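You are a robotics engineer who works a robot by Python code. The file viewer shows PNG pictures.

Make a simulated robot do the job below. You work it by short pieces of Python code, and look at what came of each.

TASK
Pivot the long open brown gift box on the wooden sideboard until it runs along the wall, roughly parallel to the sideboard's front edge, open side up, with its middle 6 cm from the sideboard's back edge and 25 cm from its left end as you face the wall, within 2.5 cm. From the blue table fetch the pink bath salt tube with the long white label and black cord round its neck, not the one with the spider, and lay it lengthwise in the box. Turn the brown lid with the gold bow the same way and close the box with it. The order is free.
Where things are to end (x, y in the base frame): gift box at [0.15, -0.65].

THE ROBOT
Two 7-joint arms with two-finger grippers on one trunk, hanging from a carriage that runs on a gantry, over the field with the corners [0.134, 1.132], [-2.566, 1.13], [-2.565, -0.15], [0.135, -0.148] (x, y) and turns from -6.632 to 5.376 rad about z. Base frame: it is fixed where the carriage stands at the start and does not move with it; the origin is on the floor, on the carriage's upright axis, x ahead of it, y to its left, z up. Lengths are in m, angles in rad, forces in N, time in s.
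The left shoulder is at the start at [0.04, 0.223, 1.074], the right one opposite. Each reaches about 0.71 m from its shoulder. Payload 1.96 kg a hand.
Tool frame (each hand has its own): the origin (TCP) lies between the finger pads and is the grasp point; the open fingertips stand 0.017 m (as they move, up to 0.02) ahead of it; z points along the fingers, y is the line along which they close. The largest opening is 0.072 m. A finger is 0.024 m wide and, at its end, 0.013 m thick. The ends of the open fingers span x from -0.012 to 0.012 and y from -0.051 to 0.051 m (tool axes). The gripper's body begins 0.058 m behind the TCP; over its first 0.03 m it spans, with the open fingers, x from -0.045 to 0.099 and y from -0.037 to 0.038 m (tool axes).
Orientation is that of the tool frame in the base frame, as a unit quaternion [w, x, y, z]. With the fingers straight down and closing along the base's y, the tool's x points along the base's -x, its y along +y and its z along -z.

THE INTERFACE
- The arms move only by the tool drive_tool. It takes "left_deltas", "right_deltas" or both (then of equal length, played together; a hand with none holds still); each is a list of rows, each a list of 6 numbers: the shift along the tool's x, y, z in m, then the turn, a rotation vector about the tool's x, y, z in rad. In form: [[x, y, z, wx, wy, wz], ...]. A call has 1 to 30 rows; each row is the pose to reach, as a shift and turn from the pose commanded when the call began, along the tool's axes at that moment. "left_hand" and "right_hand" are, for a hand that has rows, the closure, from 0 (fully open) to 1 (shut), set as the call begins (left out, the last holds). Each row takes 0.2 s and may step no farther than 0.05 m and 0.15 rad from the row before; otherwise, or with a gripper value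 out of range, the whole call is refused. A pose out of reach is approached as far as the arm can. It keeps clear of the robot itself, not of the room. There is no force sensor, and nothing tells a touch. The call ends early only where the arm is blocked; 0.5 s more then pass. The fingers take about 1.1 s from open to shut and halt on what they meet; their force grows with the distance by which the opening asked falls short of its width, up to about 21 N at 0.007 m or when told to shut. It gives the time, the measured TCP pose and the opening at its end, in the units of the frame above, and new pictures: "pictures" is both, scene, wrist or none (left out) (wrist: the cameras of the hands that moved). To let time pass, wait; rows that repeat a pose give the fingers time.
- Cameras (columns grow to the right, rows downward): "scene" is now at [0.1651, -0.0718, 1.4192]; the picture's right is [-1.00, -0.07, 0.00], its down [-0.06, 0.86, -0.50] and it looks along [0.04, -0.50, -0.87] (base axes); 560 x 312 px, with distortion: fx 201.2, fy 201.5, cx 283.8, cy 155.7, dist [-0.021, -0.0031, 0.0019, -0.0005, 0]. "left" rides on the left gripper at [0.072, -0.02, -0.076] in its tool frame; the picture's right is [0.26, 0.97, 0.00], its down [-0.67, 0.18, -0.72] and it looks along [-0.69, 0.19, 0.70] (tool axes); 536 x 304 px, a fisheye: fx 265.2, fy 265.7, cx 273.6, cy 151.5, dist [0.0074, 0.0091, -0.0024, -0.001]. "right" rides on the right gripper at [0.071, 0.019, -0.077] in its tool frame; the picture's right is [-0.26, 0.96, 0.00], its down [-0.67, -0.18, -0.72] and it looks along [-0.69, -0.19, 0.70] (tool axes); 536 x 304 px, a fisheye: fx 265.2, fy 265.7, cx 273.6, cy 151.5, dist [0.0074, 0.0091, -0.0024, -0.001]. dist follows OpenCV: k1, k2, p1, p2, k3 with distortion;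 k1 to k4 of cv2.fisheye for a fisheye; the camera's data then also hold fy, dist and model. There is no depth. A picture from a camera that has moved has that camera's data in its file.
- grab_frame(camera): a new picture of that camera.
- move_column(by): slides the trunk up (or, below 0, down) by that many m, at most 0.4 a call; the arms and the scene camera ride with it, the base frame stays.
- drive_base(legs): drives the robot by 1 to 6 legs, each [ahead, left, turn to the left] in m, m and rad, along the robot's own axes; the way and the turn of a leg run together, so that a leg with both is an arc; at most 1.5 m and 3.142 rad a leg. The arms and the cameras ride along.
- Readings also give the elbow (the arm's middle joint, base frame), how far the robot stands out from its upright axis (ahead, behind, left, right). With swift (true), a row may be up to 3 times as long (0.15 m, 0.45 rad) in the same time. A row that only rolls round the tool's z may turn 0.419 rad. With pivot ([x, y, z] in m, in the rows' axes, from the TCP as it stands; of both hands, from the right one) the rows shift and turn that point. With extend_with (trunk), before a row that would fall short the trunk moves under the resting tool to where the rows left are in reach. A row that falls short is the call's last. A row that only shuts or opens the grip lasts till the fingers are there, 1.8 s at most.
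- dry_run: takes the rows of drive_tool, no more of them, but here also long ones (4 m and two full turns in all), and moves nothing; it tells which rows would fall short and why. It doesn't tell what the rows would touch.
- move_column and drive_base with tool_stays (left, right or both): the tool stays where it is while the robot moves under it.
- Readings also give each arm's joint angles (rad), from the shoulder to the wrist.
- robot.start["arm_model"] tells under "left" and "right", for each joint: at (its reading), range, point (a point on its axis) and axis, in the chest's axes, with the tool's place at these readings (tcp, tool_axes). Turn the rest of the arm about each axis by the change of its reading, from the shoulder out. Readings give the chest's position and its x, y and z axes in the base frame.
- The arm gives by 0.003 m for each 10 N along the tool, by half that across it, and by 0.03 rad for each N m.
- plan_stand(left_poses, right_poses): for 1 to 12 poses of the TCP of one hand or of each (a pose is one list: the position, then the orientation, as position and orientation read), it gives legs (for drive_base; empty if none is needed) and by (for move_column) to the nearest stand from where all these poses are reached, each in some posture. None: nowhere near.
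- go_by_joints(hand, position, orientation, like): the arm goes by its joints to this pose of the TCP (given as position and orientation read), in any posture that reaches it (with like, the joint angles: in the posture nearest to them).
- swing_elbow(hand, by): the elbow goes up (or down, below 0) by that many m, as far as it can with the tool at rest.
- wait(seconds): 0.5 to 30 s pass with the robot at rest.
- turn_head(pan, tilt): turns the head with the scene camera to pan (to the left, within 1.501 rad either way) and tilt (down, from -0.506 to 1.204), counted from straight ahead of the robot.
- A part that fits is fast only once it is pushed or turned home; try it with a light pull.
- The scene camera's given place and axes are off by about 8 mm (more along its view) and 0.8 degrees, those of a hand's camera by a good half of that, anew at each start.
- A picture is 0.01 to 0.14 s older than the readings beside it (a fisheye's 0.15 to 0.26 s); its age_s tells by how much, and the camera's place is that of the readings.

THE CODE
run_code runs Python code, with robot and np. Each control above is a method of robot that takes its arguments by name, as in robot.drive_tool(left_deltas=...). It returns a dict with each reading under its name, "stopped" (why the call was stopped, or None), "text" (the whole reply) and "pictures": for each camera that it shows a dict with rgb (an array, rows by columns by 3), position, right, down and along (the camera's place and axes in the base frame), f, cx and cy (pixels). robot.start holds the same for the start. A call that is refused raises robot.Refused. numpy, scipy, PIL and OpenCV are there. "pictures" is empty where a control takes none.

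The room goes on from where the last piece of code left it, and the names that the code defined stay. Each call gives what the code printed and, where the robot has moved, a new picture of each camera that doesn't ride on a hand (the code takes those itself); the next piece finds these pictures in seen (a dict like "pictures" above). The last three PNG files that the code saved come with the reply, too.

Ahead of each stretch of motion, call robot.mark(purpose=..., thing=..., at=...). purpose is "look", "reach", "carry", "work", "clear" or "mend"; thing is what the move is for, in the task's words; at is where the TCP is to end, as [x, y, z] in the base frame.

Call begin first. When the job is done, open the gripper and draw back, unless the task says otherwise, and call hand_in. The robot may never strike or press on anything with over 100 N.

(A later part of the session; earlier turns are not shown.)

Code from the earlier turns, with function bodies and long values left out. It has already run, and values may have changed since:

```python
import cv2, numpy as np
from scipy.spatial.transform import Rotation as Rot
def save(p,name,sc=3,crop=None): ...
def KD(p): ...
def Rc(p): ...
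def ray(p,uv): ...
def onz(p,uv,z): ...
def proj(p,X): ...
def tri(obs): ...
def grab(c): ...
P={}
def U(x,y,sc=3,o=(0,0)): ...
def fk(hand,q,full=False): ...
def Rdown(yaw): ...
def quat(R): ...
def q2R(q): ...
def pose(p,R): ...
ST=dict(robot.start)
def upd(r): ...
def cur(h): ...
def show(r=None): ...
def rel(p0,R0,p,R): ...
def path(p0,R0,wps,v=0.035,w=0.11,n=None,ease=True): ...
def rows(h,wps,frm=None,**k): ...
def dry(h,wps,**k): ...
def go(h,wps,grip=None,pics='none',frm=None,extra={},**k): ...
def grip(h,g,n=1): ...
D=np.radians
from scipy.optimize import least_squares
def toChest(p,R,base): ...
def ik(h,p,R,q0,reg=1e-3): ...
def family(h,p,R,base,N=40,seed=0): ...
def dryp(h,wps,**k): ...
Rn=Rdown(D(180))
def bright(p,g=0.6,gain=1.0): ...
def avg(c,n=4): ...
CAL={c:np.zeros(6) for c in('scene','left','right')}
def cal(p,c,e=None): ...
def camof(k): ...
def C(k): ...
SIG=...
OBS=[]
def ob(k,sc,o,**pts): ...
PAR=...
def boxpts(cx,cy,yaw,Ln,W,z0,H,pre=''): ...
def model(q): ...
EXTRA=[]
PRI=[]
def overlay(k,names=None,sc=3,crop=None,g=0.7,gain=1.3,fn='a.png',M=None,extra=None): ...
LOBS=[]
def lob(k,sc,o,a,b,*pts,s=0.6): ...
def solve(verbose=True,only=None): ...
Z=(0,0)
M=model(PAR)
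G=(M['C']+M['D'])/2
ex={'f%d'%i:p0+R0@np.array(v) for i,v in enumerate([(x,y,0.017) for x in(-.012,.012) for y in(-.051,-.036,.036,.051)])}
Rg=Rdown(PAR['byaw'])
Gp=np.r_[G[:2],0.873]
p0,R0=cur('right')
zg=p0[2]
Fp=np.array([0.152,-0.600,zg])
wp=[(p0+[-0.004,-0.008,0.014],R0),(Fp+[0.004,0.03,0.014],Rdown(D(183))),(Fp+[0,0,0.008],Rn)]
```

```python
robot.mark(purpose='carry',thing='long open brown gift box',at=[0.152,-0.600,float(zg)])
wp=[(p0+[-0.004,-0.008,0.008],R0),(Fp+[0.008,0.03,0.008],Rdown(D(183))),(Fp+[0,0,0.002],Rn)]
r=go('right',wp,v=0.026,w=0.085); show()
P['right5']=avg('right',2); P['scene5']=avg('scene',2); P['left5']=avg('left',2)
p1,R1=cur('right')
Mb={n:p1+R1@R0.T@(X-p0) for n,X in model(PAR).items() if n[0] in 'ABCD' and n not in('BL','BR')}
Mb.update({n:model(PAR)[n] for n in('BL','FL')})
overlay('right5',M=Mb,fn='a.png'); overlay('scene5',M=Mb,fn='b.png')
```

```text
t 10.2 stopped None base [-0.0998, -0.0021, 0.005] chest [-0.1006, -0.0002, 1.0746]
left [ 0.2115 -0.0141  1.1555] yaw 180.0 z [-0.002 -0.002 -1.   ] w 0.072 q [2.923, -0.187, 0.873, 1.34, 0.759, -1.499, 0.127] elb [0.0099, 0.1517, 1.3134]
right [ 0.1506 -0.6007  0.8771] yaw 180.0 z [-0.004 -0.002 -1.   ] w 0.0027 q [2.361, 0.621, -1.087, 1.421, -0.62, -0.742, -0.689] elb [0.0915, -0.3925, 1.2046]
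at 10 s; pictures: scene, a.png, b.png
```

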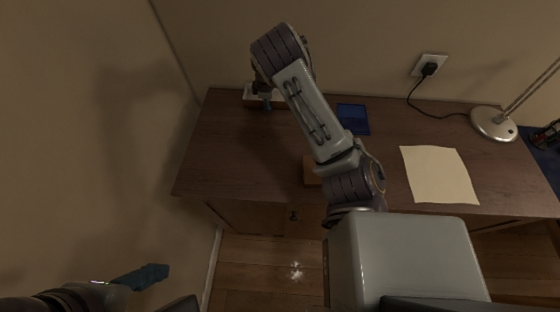

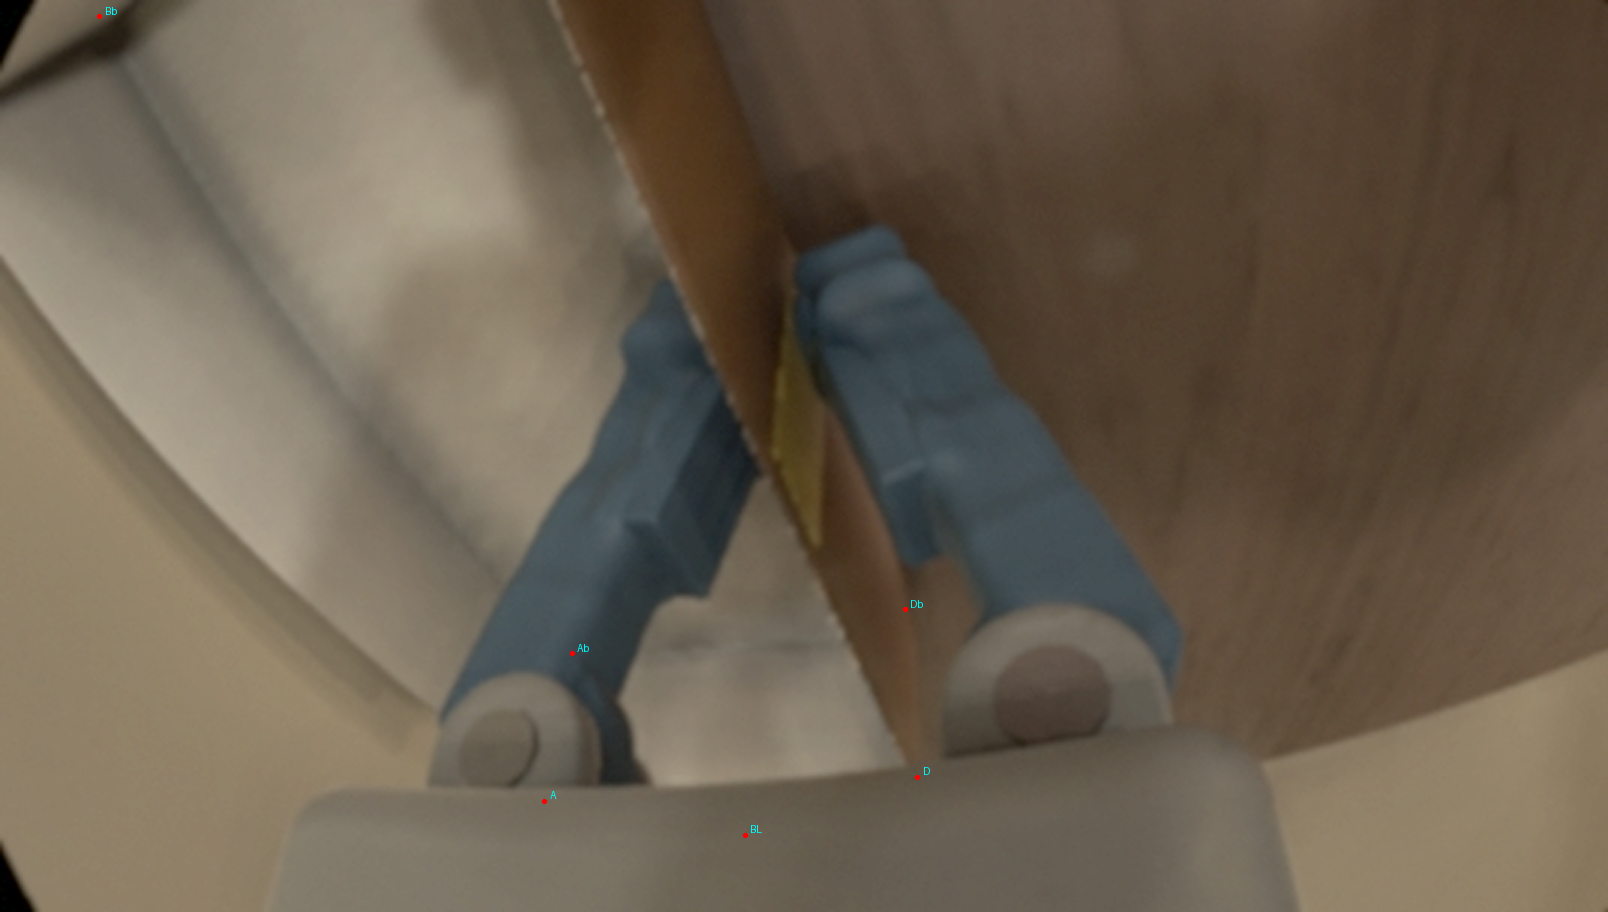

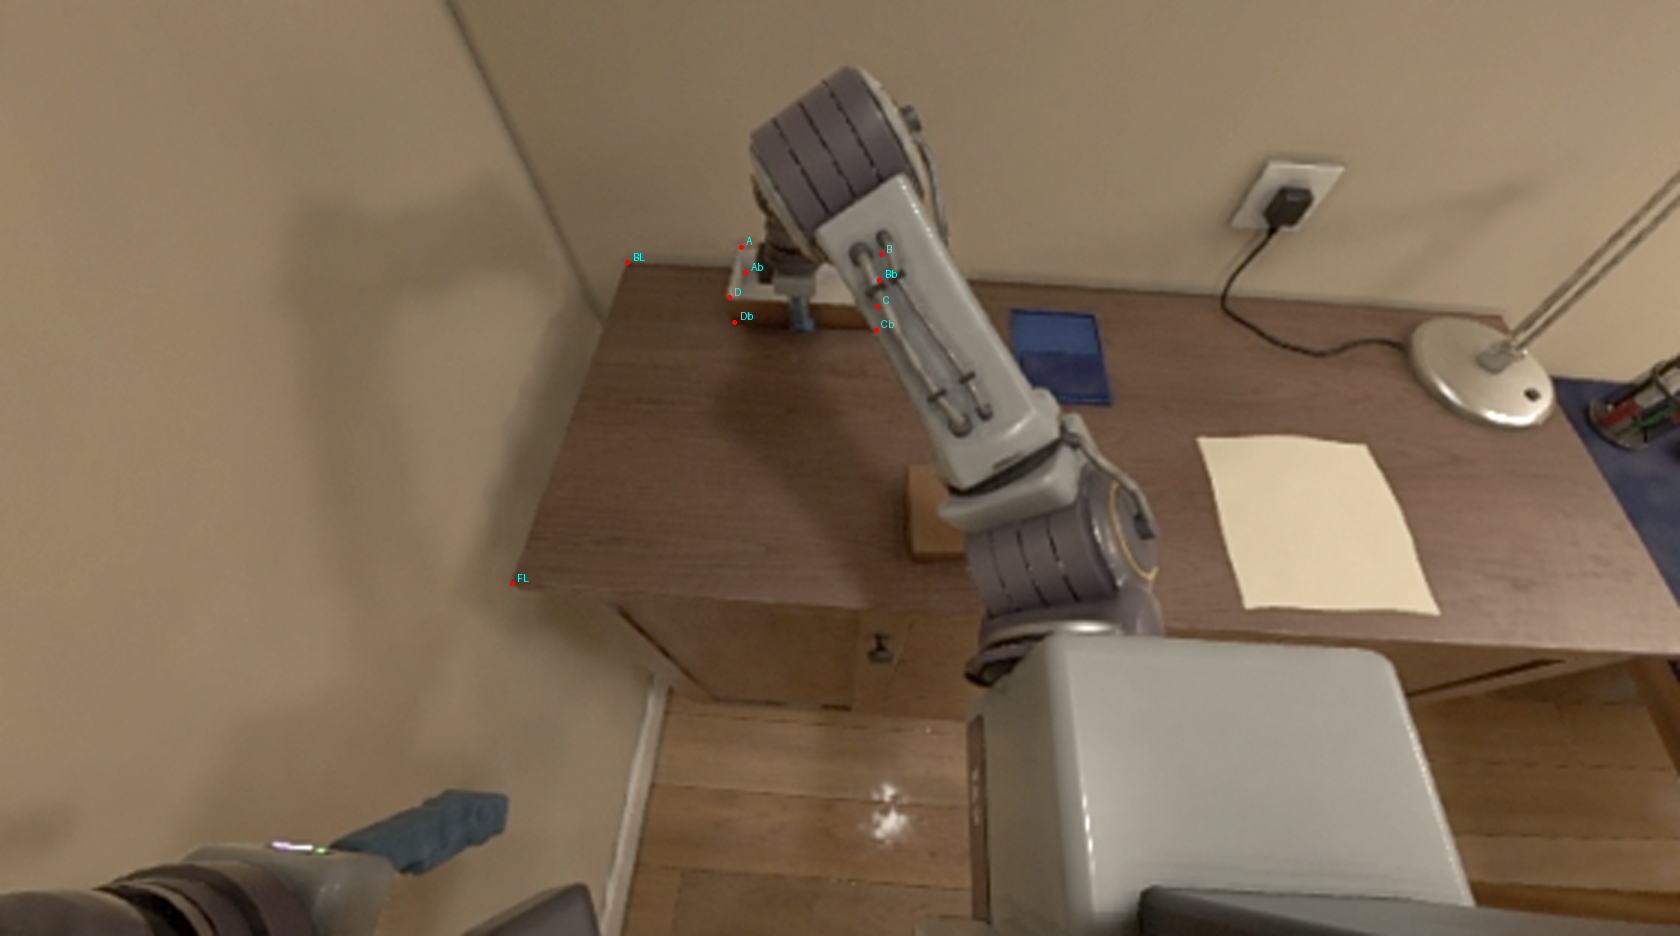

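```python
p1,R1=cur('right')
up=[(p1+[0,0,0.05],Rn),([0.17,-0.50,1.03],Rn),([0.22,-0.33,1.13],Rn)]
dryp('right',up,v=0.04)
r=upd(robot.drive_tool(right_deltas=[rel(p1,R1,p1+[0,0,-0.003],R1)]))
robot.mark(purpose='clear',thing='long open brown gift box',at=[0.22,-0.33,1.13])
r=grip('right',0.55); show()
P['right6']=avg('right',2)
overlay('right6',M=Mb,fn='a.png')
```

```text
12 every row is in reach
t 11.5 stopped None base [-0.0998, -0.0021, 0.005] chest [-0.1006, -0.0002, 1.0746]
left [ 0.2115 -0.0141  1.1555] yaw 180.0 z [-0.002 -0.002 -1.   ] w 0.072 q [2.923, -0.187, 0.873, 1.34, 0.759, -1.499, 0.127] elb [0.0099, 0.1517, 1.3134]
right [ 0.1501 -0.6004  0.873 ] yaw 180.0 z [-0.002 -0.002 -1.   ] w 0.0321 q [2.353, 0.625, -1.082, 1.421, -0.618, -0.733, -0.691] elb [0.0887, -0.3952, 1.2037]
at 12 s; pictures: scene, a.png
```

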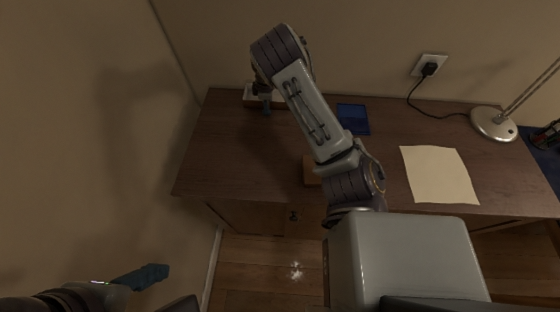

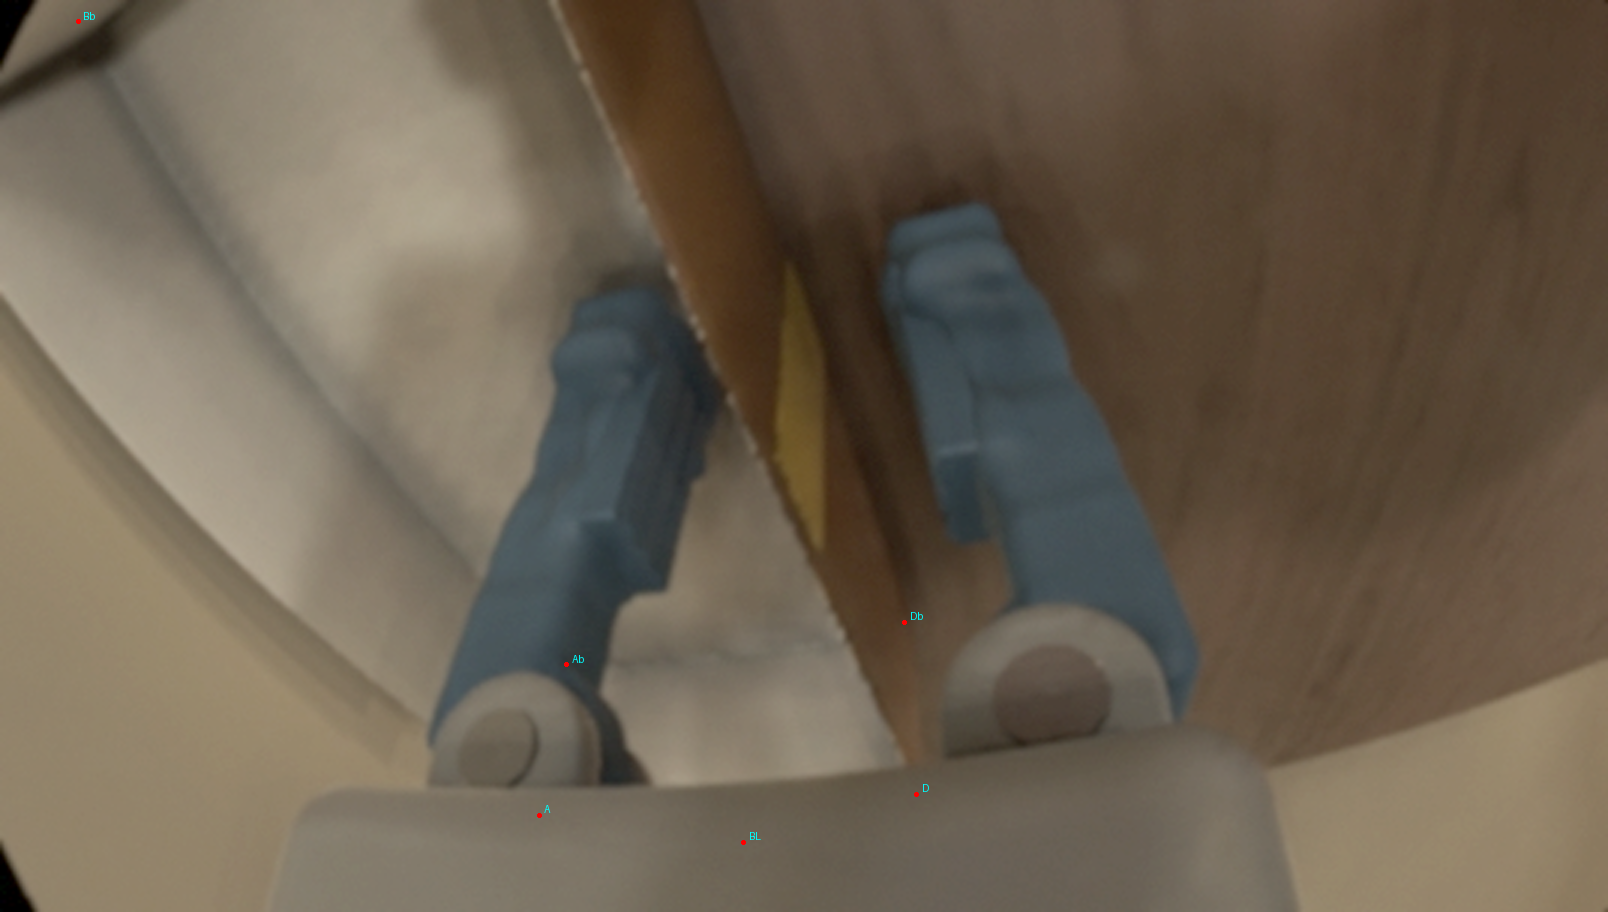

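```python
p1,R1=cur('right')
up=[(p1+[0,0,0.05],Rn),([0.17,-0.52,1.01],Rn),([0.22,-0.36,1.10],Rn)]
robot.mark(purpose='clear',thing='long open brown gift box',at=[0.22,-0.36,1.10])
dryp('right',up,v=0.04)
r=go('right',up,v=0.04); show()
P['right7']=avg('right',2); P['scene7']=avg('scene',4)
overlay('right7',M=Mb,fn='a.png'); overlay('scene7',M=Mb,fn='b.png')
```

```text
11 every row is in reach
t 14.2 stopped None base [-0.0998, -0.0021, 0.005] chest [-0.1006, -0.0002, 1.0746]
left [ 0.2115 -0.0141  1.1554] yaw 180.0 z [-0.002 -0.002 -1.   ] w 0.072 q [2.923, -0.187, 0.871, 1.34, 0.759, -1.499, 0.127] elb [0.0099, 0.1517, 1.3134]
right [ 0.2224 -0.3602  1.1002] yaw 179.9 z [-0.    -0.002 -1.   ] w 0.0321 q [2.934, -0.126, -0.784, 1.778, -0.721, -1.216, -0.072] elb [0.0124, -0.2064, 1.3254]
at 14 s; pictures: scene, a.png, b.png
```

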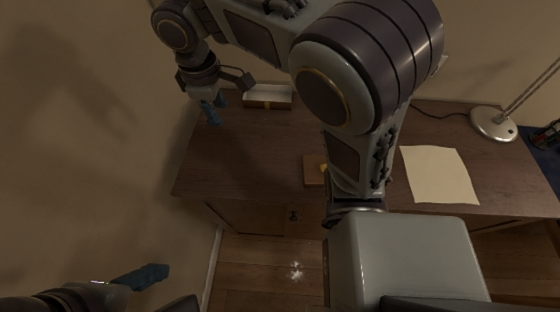

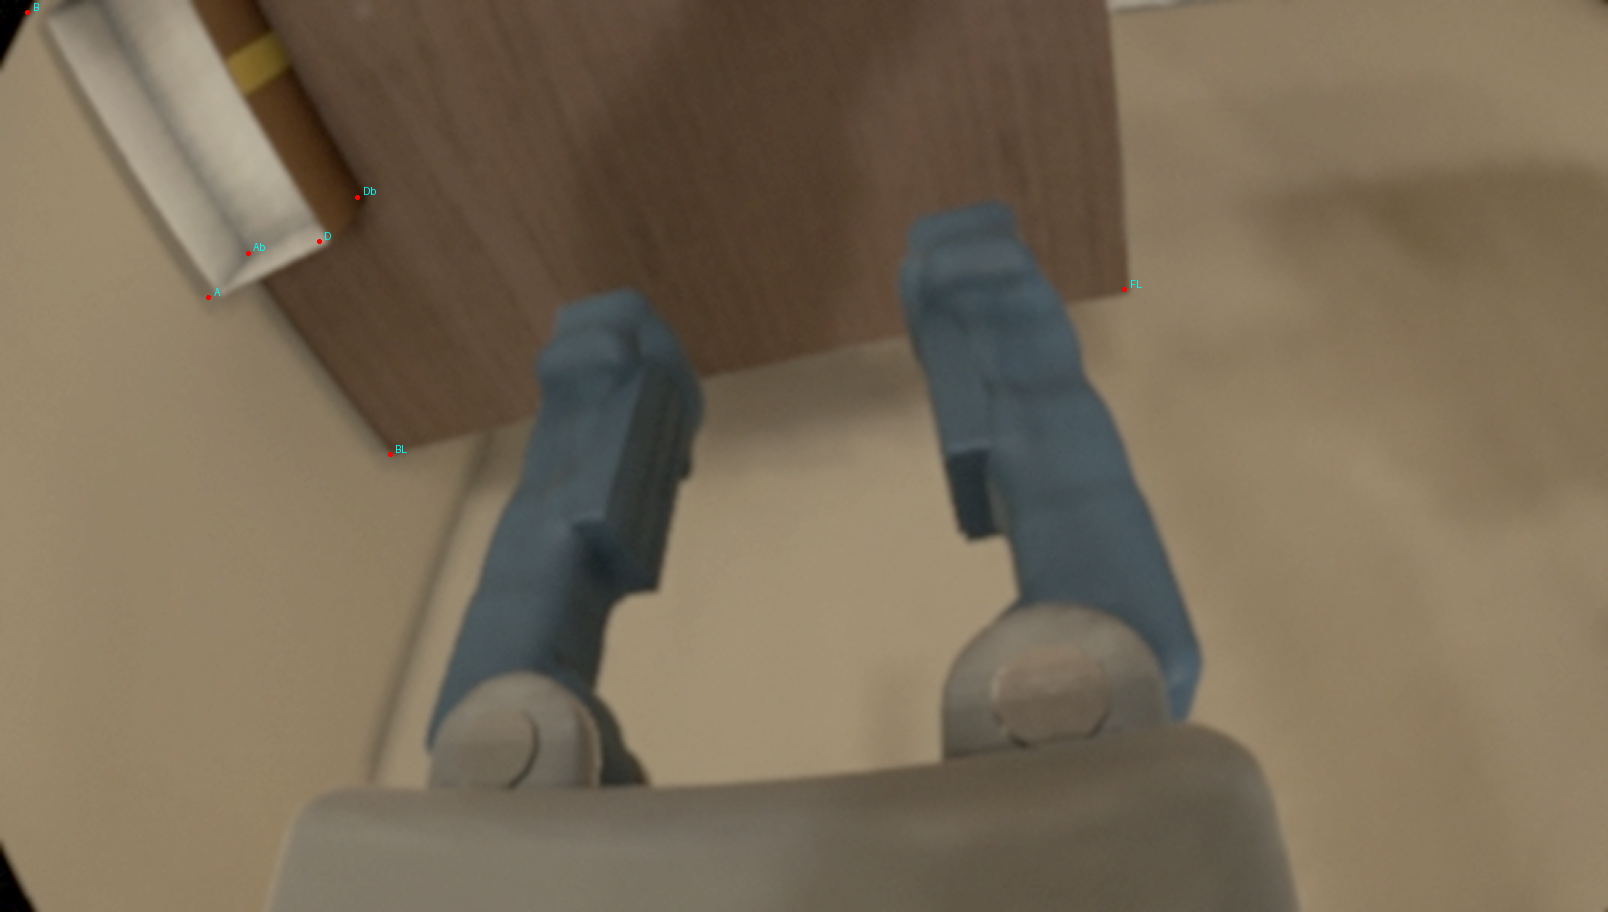

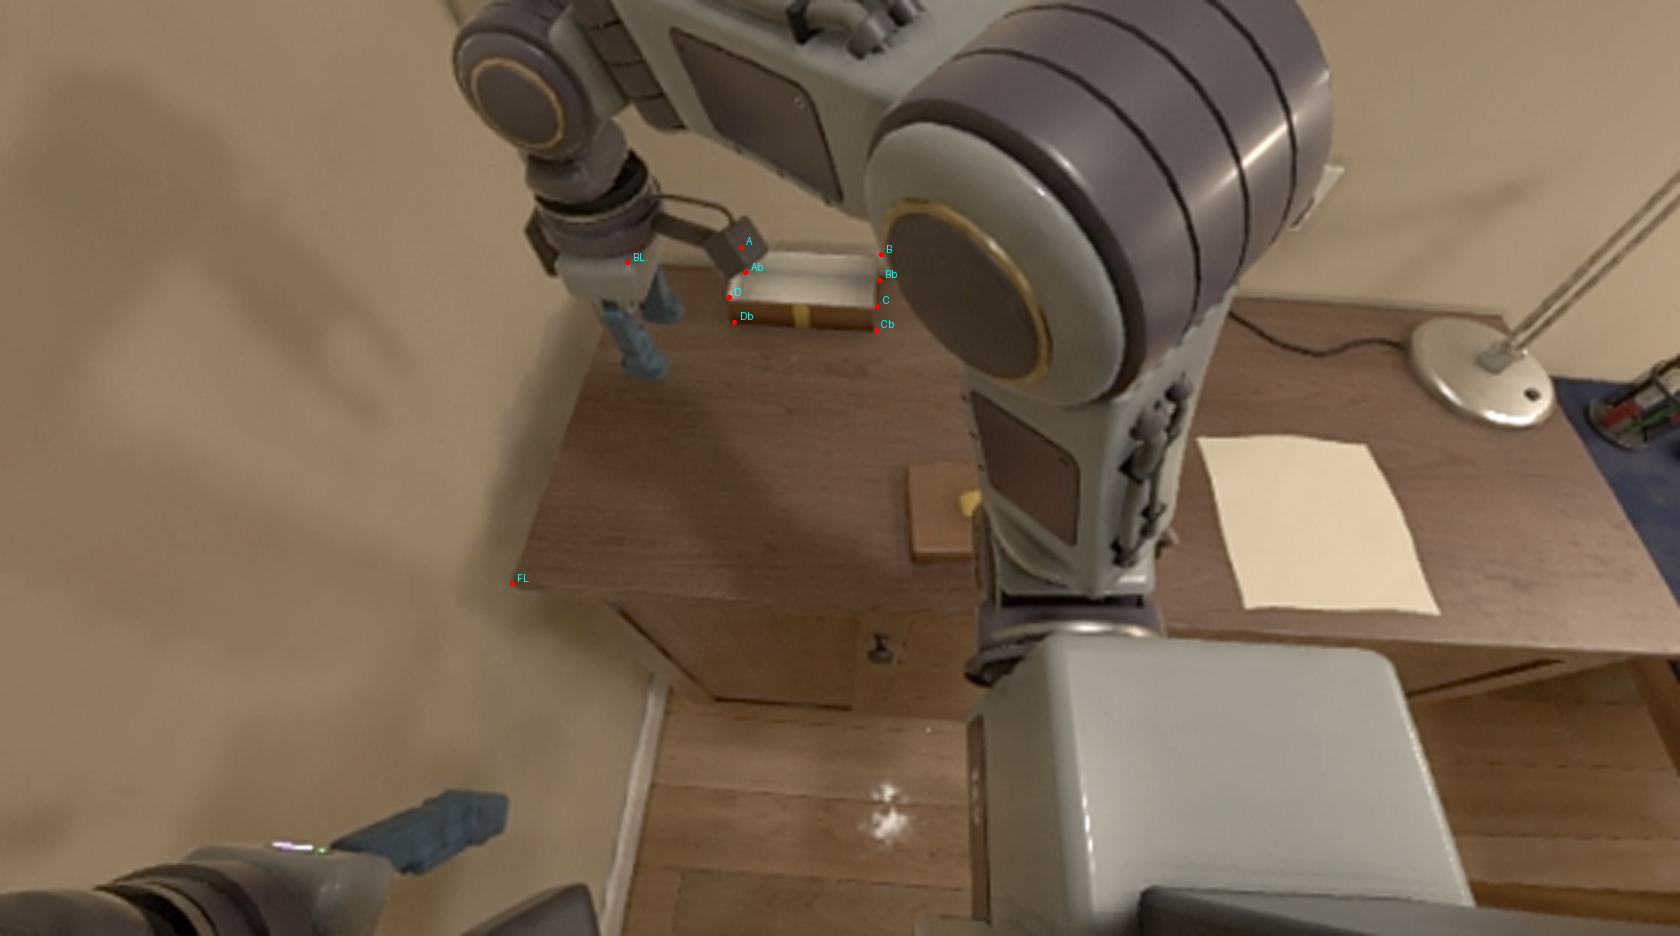

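```python
def base():
    c=np.array(ST['chest position']); ax=np.array(ST['chest axes']); return np.array([c[0],c[1],np.arctan2(ax[0][1],ax[0][0])])
def leg(b0,b1):
    th=b1[2]-b0[2]; d=Rot.from_euler('z',-b0[2]).apply([b1[0]-b0[0],b1[1]-b0[1],0])[:2]
    if abs(th)<1e-4: return [float(d[0]),float(d[1]),0.]
    V=np.array([[np.sin(th),-(1-np.cos(th))],[1-np.cos(th),np.sin(th)]])/th
    a=np.linalg.solve(V,d); return [float(a[0]),float(a[1]),float(th)]
def simleg(b0,l,pts,n=6):
    for t in np.linspace(0,1,n):
        th=l[2]*t
        V=np.eye(2) if abs(th)<1e-6 else np.array([[np.sin(th),-(1-np.cos(th))],[1-np.cos(th),np.sin(th)]])/th
        R=lambda a:np.array([[np.cos(a),-np.sin(a)],[np.sin(a),np.cos(a)]])
        b=b0[:2]+R(b0[2])@V@np.array(l[:2])*t
        print(b.round(2),round(np.degrees(b0[2]+th)),[(b+R(b0[2]+th)@np.array(p)).round(2) for p in pts])
b0=base(); l=leg(b0,[-0.55,0.2,D(-105)]); print(b0,l); simleg(b0,l,[(0.32,-0.36),(0.31,0)])
robot.mark(purpose='reach',thing='pink bath salt tube on the blue table',at=[-0.98,-0.02,1.10])
r=upd(robot.drive_base(legs=[l])); show()
P['scene8']=avg('scene',2); save(bright(P['scene8'],.7,1.2),'a.png',3)
robot.mark(purpose='look',thing='blue table',at=[float(a) for a in cur('right')[0]])
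r=upd(robot.turn_head(pan=-0.6,tilt=0.65))
P['scene9']=avg('scene',4); save(bright(P['scene9'],.7,1.2),'b.png',3)
```

```text
[-0.1006 -0.0002  0.    ] [-0.49941600470499026, -0.27102362206803593, -1.8325957145940461]
[-0.1 -0. ] 0 [array([ 0.22, -0.36]), array([ 0.21, -0.  ])]
[-0.21 -0.04] -21 [array([-0.04, -0.49]), array([ 0.08, -0.15])]
[-0.32 -0.03] -42 [array([-0.32, -0.51]), array([-0.09, -0.24])]
[-0.42  0.02] -63 [array([-0.6 , -0.43]), array([-0.28, -0.26])]
[-0.5  0.1] -84 [array([-0.83, -0.26]), array([-0.47, -0.21])]
[-0.55  0.2 ] -105 [array([-0.98, -0.02]), array([-0.63, -0.1 ])]
t 30.6 stopped stopped in leg 1: the robot was blocked; the commanded pose is now the measured one base [-0.5099, 0.121, -1.574] chest [-0.5132, 0.1225, 1.0739]
left [-0.5272 -0.1893  1.1547] yaw 89.8 z [-0.0014  0.0014 -1.    ] w 0.072 q [2.923, -0.187, 0.873, 1.34, 0.759, -1.499, 0.127] elb [-0.3599, 0.0094, 1.3173]
right [-0.8716 -0.1988  1.1023] yaw 89.8 z [ 0.017   0.0028 -0.9999] w 0.0318 q [2.943, -0.108, -0.773, 1.777, -0.726, -1.225, -0.059] elb [-0.7287, 0.0098, 1.326]
at 32 s; pictures: scene, a.png, b.png
```

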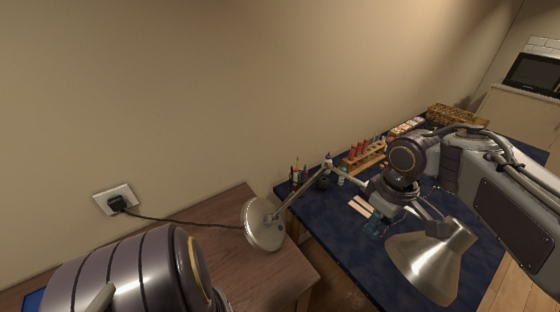

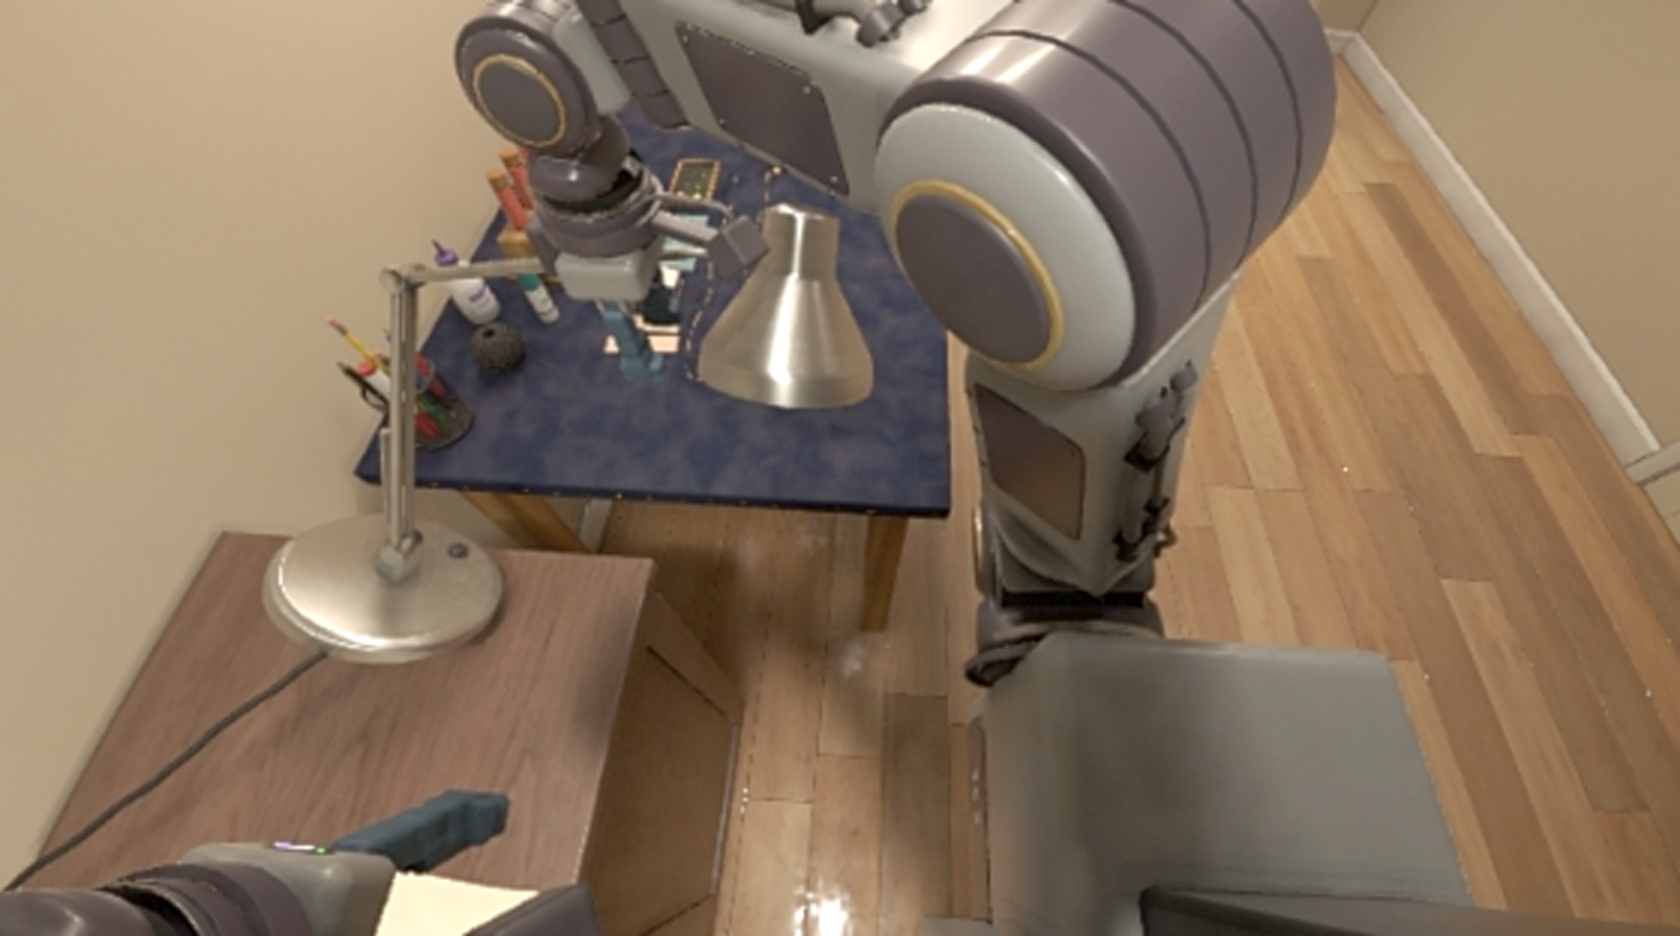

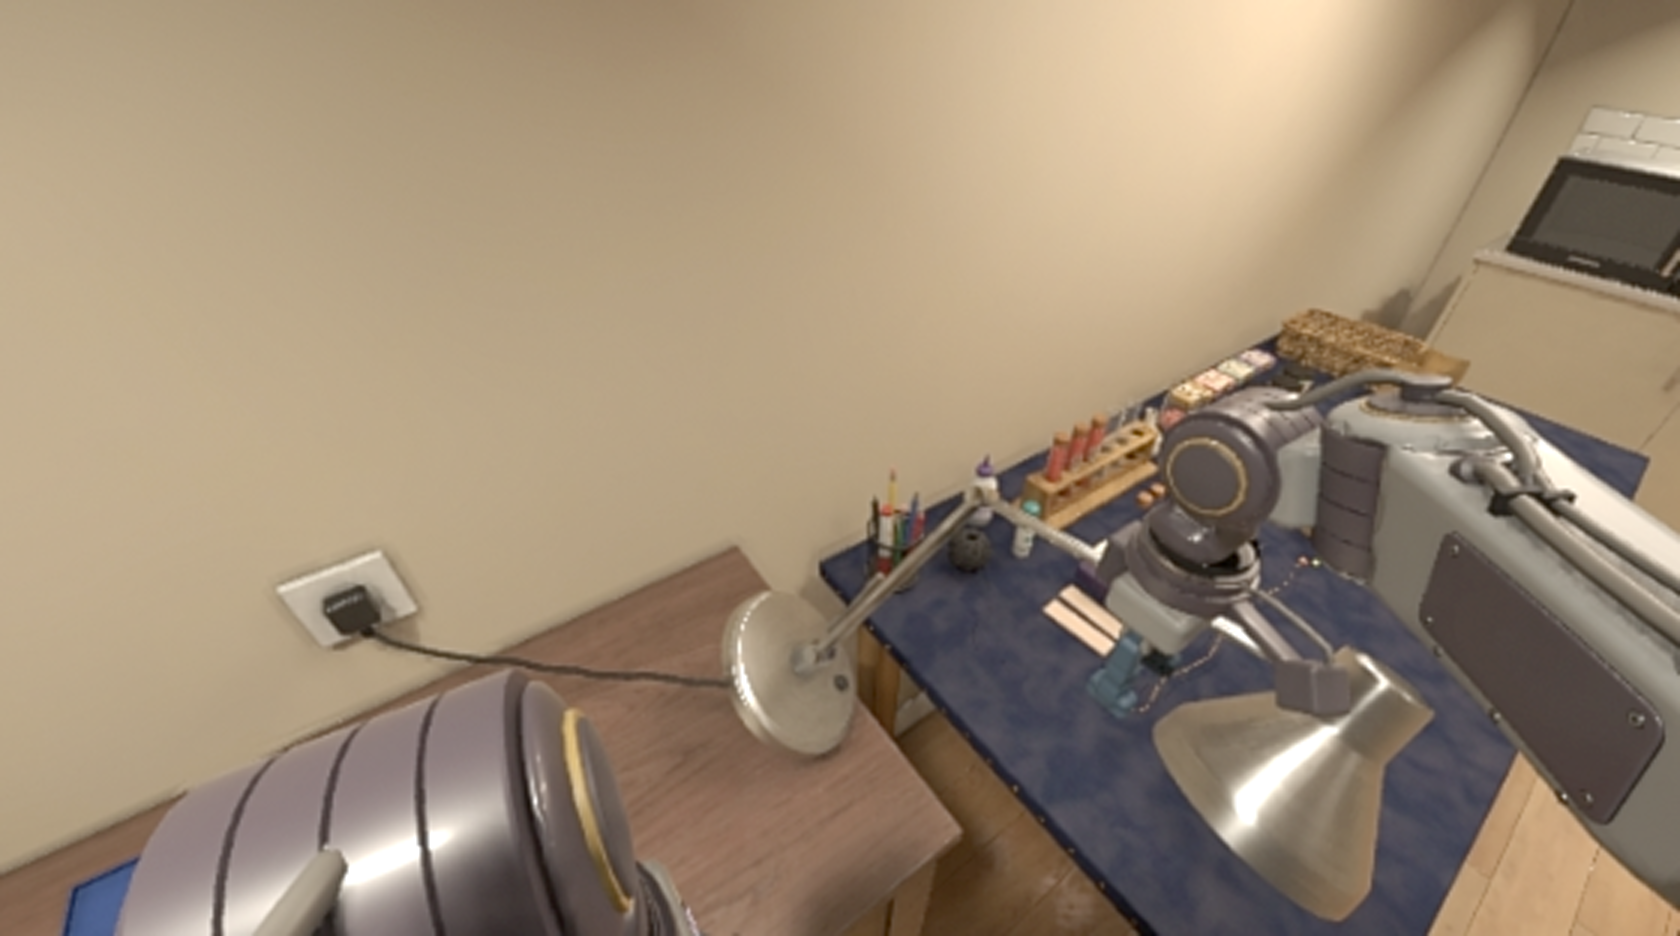

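```python
P['right9']=avg('right',4); P['left9']=avg('left',4); P['scene9']=avg('scene',6)
save(bright(P['right9'],.7,1.2),'a.png',3); save(bright(P['left9'],.7,1.2),'b.png',3)
save(bright(P['scene9'],.8,1.1),'c.png',6,(225,130,500,312))
for k in('scene8','scene9','right9','left9'): print(k,{a:b for a,b in P[k].items() if a in('position','right','down','along')})
show()
```

```text
scene8 {'position': array([-0.5845, -0.043 ,  1.4194]), 'right': array([-0.0695,  0.9976,  0.0001]), 'down': array([ 0.8635,  0.0602, -0.5008]), 'along': array([-0.4996, -0.0348, -0.8656])}
scene9 {'position': array([-0.5666, -0.1163,  1.453 ]), 'right': array([-0.8235,  0.5673, -0.0001]), 'down': array([ 0.3433,  0.4982, -0.7962]), 'along': array([-0.4516, -0.6558, -0.605 ])}
right9 {'position': array([-0.8536, -0.1276,  1.1788]), 'right': array([ 0.964 , -0.2653,  0.0136]), 'down': array([-0.1958, -0.6749,  0.7115]), 'along': array([-0.1795, -0.6886, -0.7025])}
left9 {'position': array([-0.5465, -0.1173,  1.2307]), 'right': array([0.9653, 0.261 , 0.0012]), 'down': array([ 0.1815, -0.6746,  0.7155]), 'along': array([ 0.1875, -0.6904, -0.6986])}
t 32.2 stopped None base [-0.5099, 0.121, -1.574] chest [-0.5132, 0.1224, 1.0739]
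left [-0.5272 -0.1893  1.1548] yaw 89.8 z [-0.0014  0.0014 -1.    ] w 0.072 q [2.923, -0.187, 0.873, 1.34, 0.759, -1.499, 0.127] elb [-0.3599, 0.0094, 1.3173]
right [-0.8715 -0.1988  1.1023] yaw 89.8 z [ 0.017   0.0028 -0.9999] w 0.0318 q [2.941, -0.108, -0.773, 1.777, -0.726, -1.225, -0.059] elb [-0.7287, 0.0098, 1.326]
at 32 s; pictures: a.png, b.png, c.png
```

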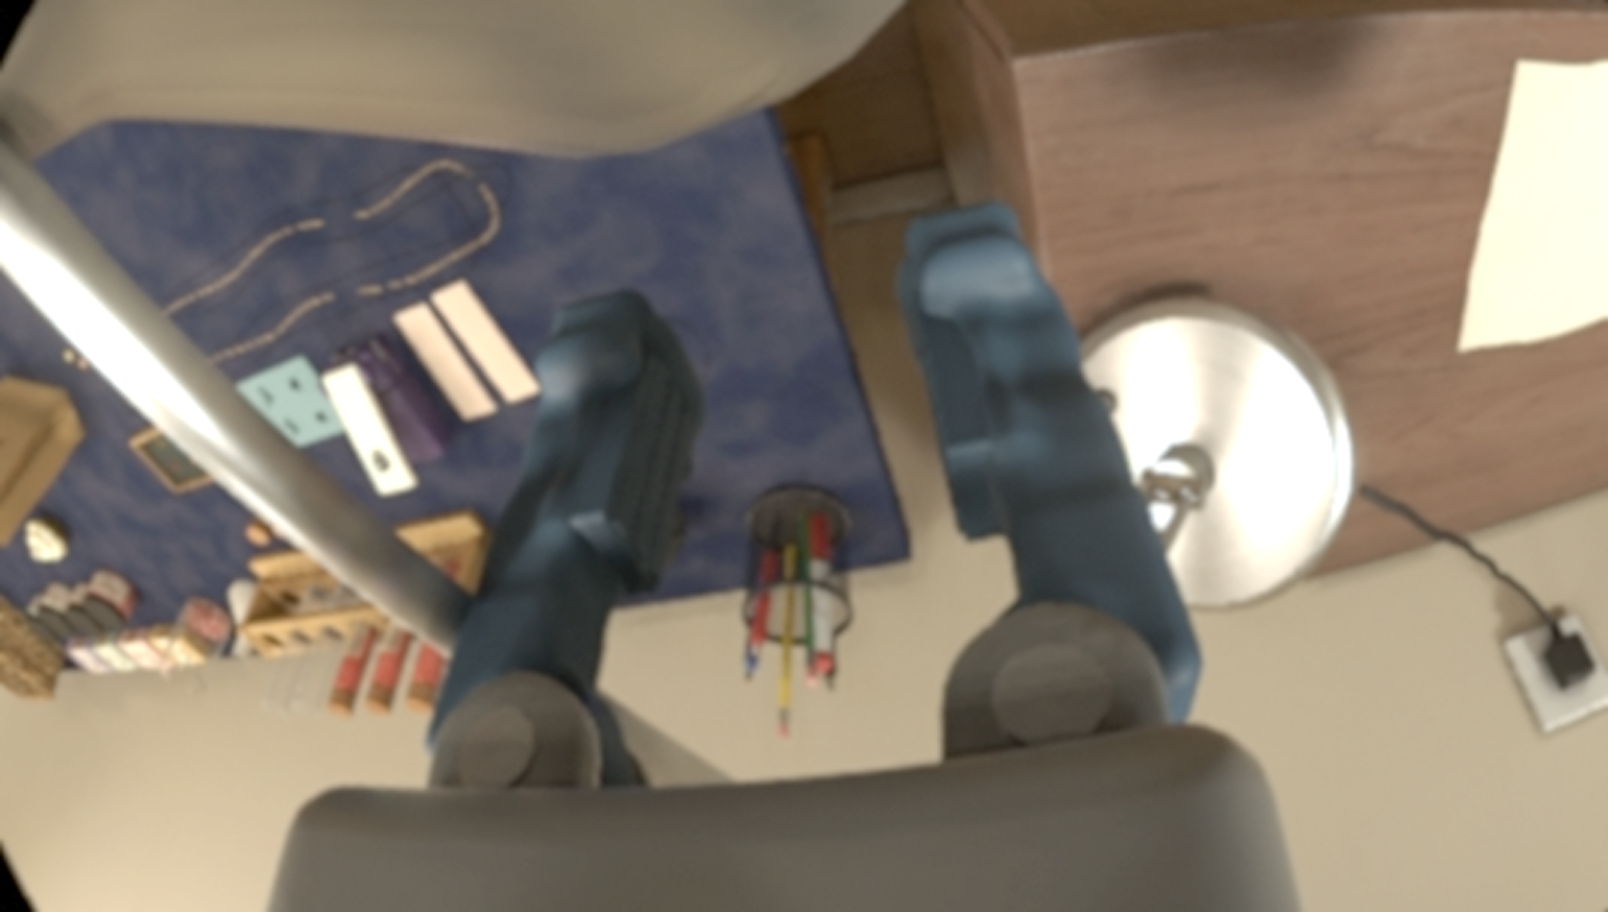

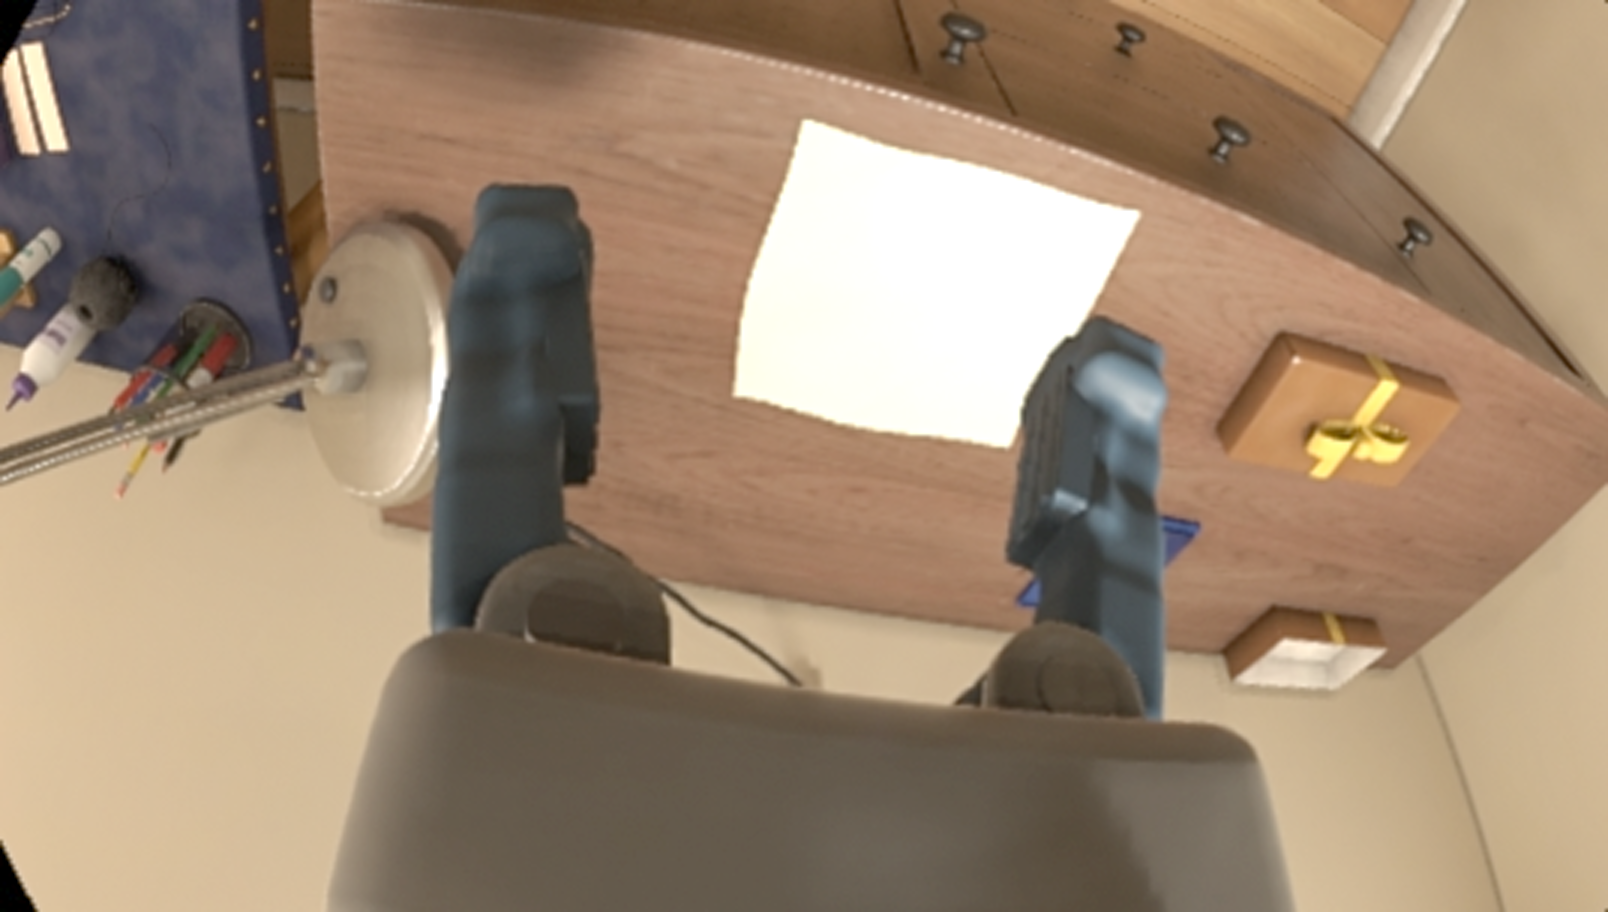

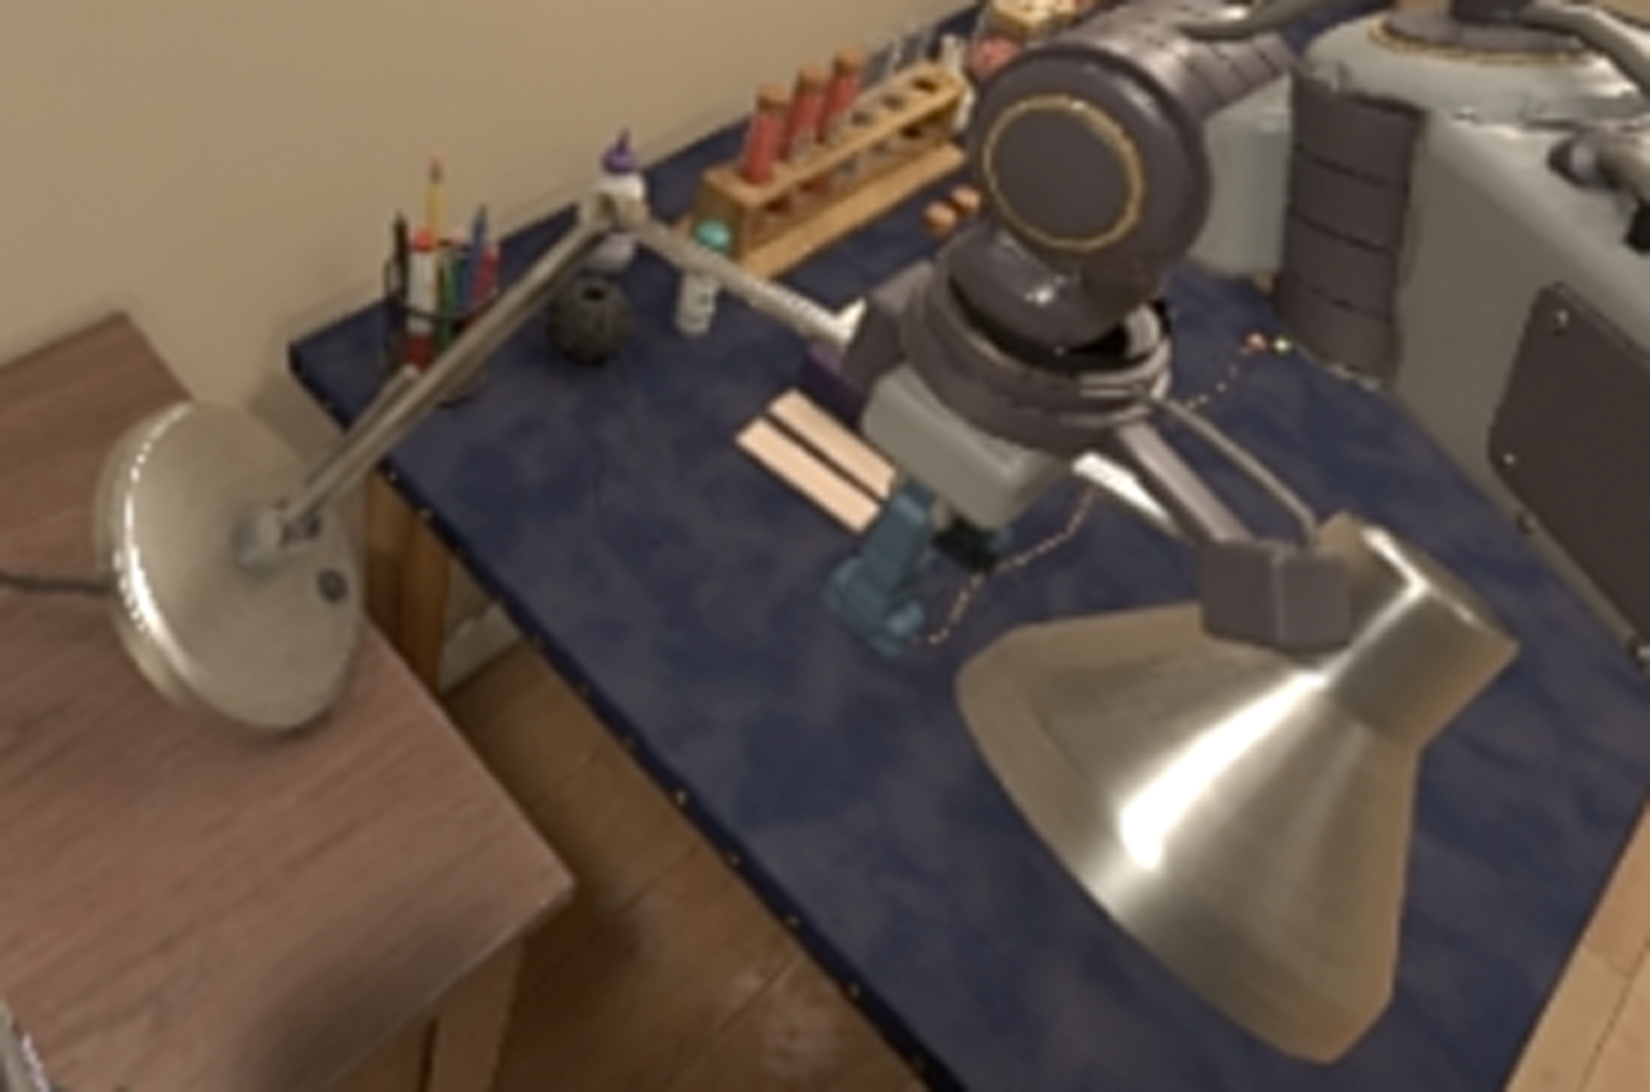

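```python
c9=lambda x,y:U(x,y,6,(225,130))
S8,S9,L9,R9=C('scene8'),C('scene9'),C('left9'),C('right9')
LP={}
for n,obs in dict(switch=[(S8,U(458,551)),(S9,c9(332,586)),(L9,U(328,290)),(R9,U(1105,400))],
  foot=[(S8,U(405,552)),(S9,c9(285,530)),(L9,U(312,365)),(R9,U(1165,487))],
  elbow=[(S8,U(400,276)),(S9,c9(612,208))],
  top=[(S8,U(800,212)),(S9,c9(1430,575))],
  mouth=[(S8,U(787,380)),(S9,c9(1160,865))],
  cord=[(S8,U(325,655)),(S9,c9(108,585)),(R9,U(1360,490))],
  FR=[(S8,U(653,560)),(S9,c9(573,885)),(R9,U(1013,60))],
  BR=[(S8,U(222,533)),(S9,c9(125,313)),(L9,U(380,512))],
  plug=[(S9,U(368,632)),(R9,U(1553,622))],
  tabFL=[(S8,U(358,470)),(S9,c9(290,347)),(R9,U(910,555)),(L9,U(303,408))],
  ).items():
    LP[n],e=tri(obs); print(n,LP[n],np.round(e,1))
S0,S1=C('scene0'),C('scene7')
for n,a,b in(('switch',(1608,401),(1533,394)),('foot',(1590,357),(1515,350)),('cord',(1480,350),(1408,346)),('plug',(1358,235),(1275,228))):
    print('orig',n,tri([(S0,U(*a)),(S1,U(*b))]), onz(S1,U(*b),0.865))
save(bright(P['scene7'],.7,1.4),'a.png',10,(440,50,560,160))
save(bright(P['scene8'],.8,1.1),'b.png',5,(70,50,310,240))
```

```text
switch [-0.7766 -0.4235  0.8788] [0.1 0.2 0.6 0.9]
foot [-0.7581 -0.435   0.9314] [1.8 0.6 2.4 1.4]
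elbow [-0.8932 -0.379   1.116 ] [0.5 0.4]
top [-0.9486 -0.0973  1.142 ] [0.8 1. ]
mouth [-0.855  -0.101   1.0711] [0.7 0.8]
cord [-0.662  -0.4394  0.9567] [1.2 1.  0.2]
FR [-0.7953 -0.2501  0.8392] [0.2 0.1 0.6]
BR [-0.7972 -0.7173  0.8305] [2.  0.3 2.2]
plug [-0.3928 -0.688   0.9621] [0.4 0.5]
tabFL [-0.9195 -0.6911  0.746 ] [0.8 0.3 0.4 0.5]
orig switch (array([-0.7439, -0.5592,  0.858 ]), [np.float64(0.13996618365693367), np.float64(0.17322393872596467)]) [[-0.7343 -0.5538  0.865 ]]
orig foot (array([-0.7244, -0.6086,  0.8797]), [np.float64(0.10017092259141562), np.float64(0.13273834527859246)]) [[-0.7464 -0.6238  0.865 ]]
orig cord (array([-0.65  , -0.6558,  0.8262]), [np.float64(0.26891939405690113), np.float64(0.23953266326261238)]) [[-0.6025 -0.6162  0.865 ]]
orig plug (array([-0.3993, -0.6959,  0.9594]), [np.float64(0.13613347813488375), np.float64(0.16135691756478457)]) [[-0.4951 -0.8255  0.865 ]]
at 32 s; pictures: a.png, b.png
```

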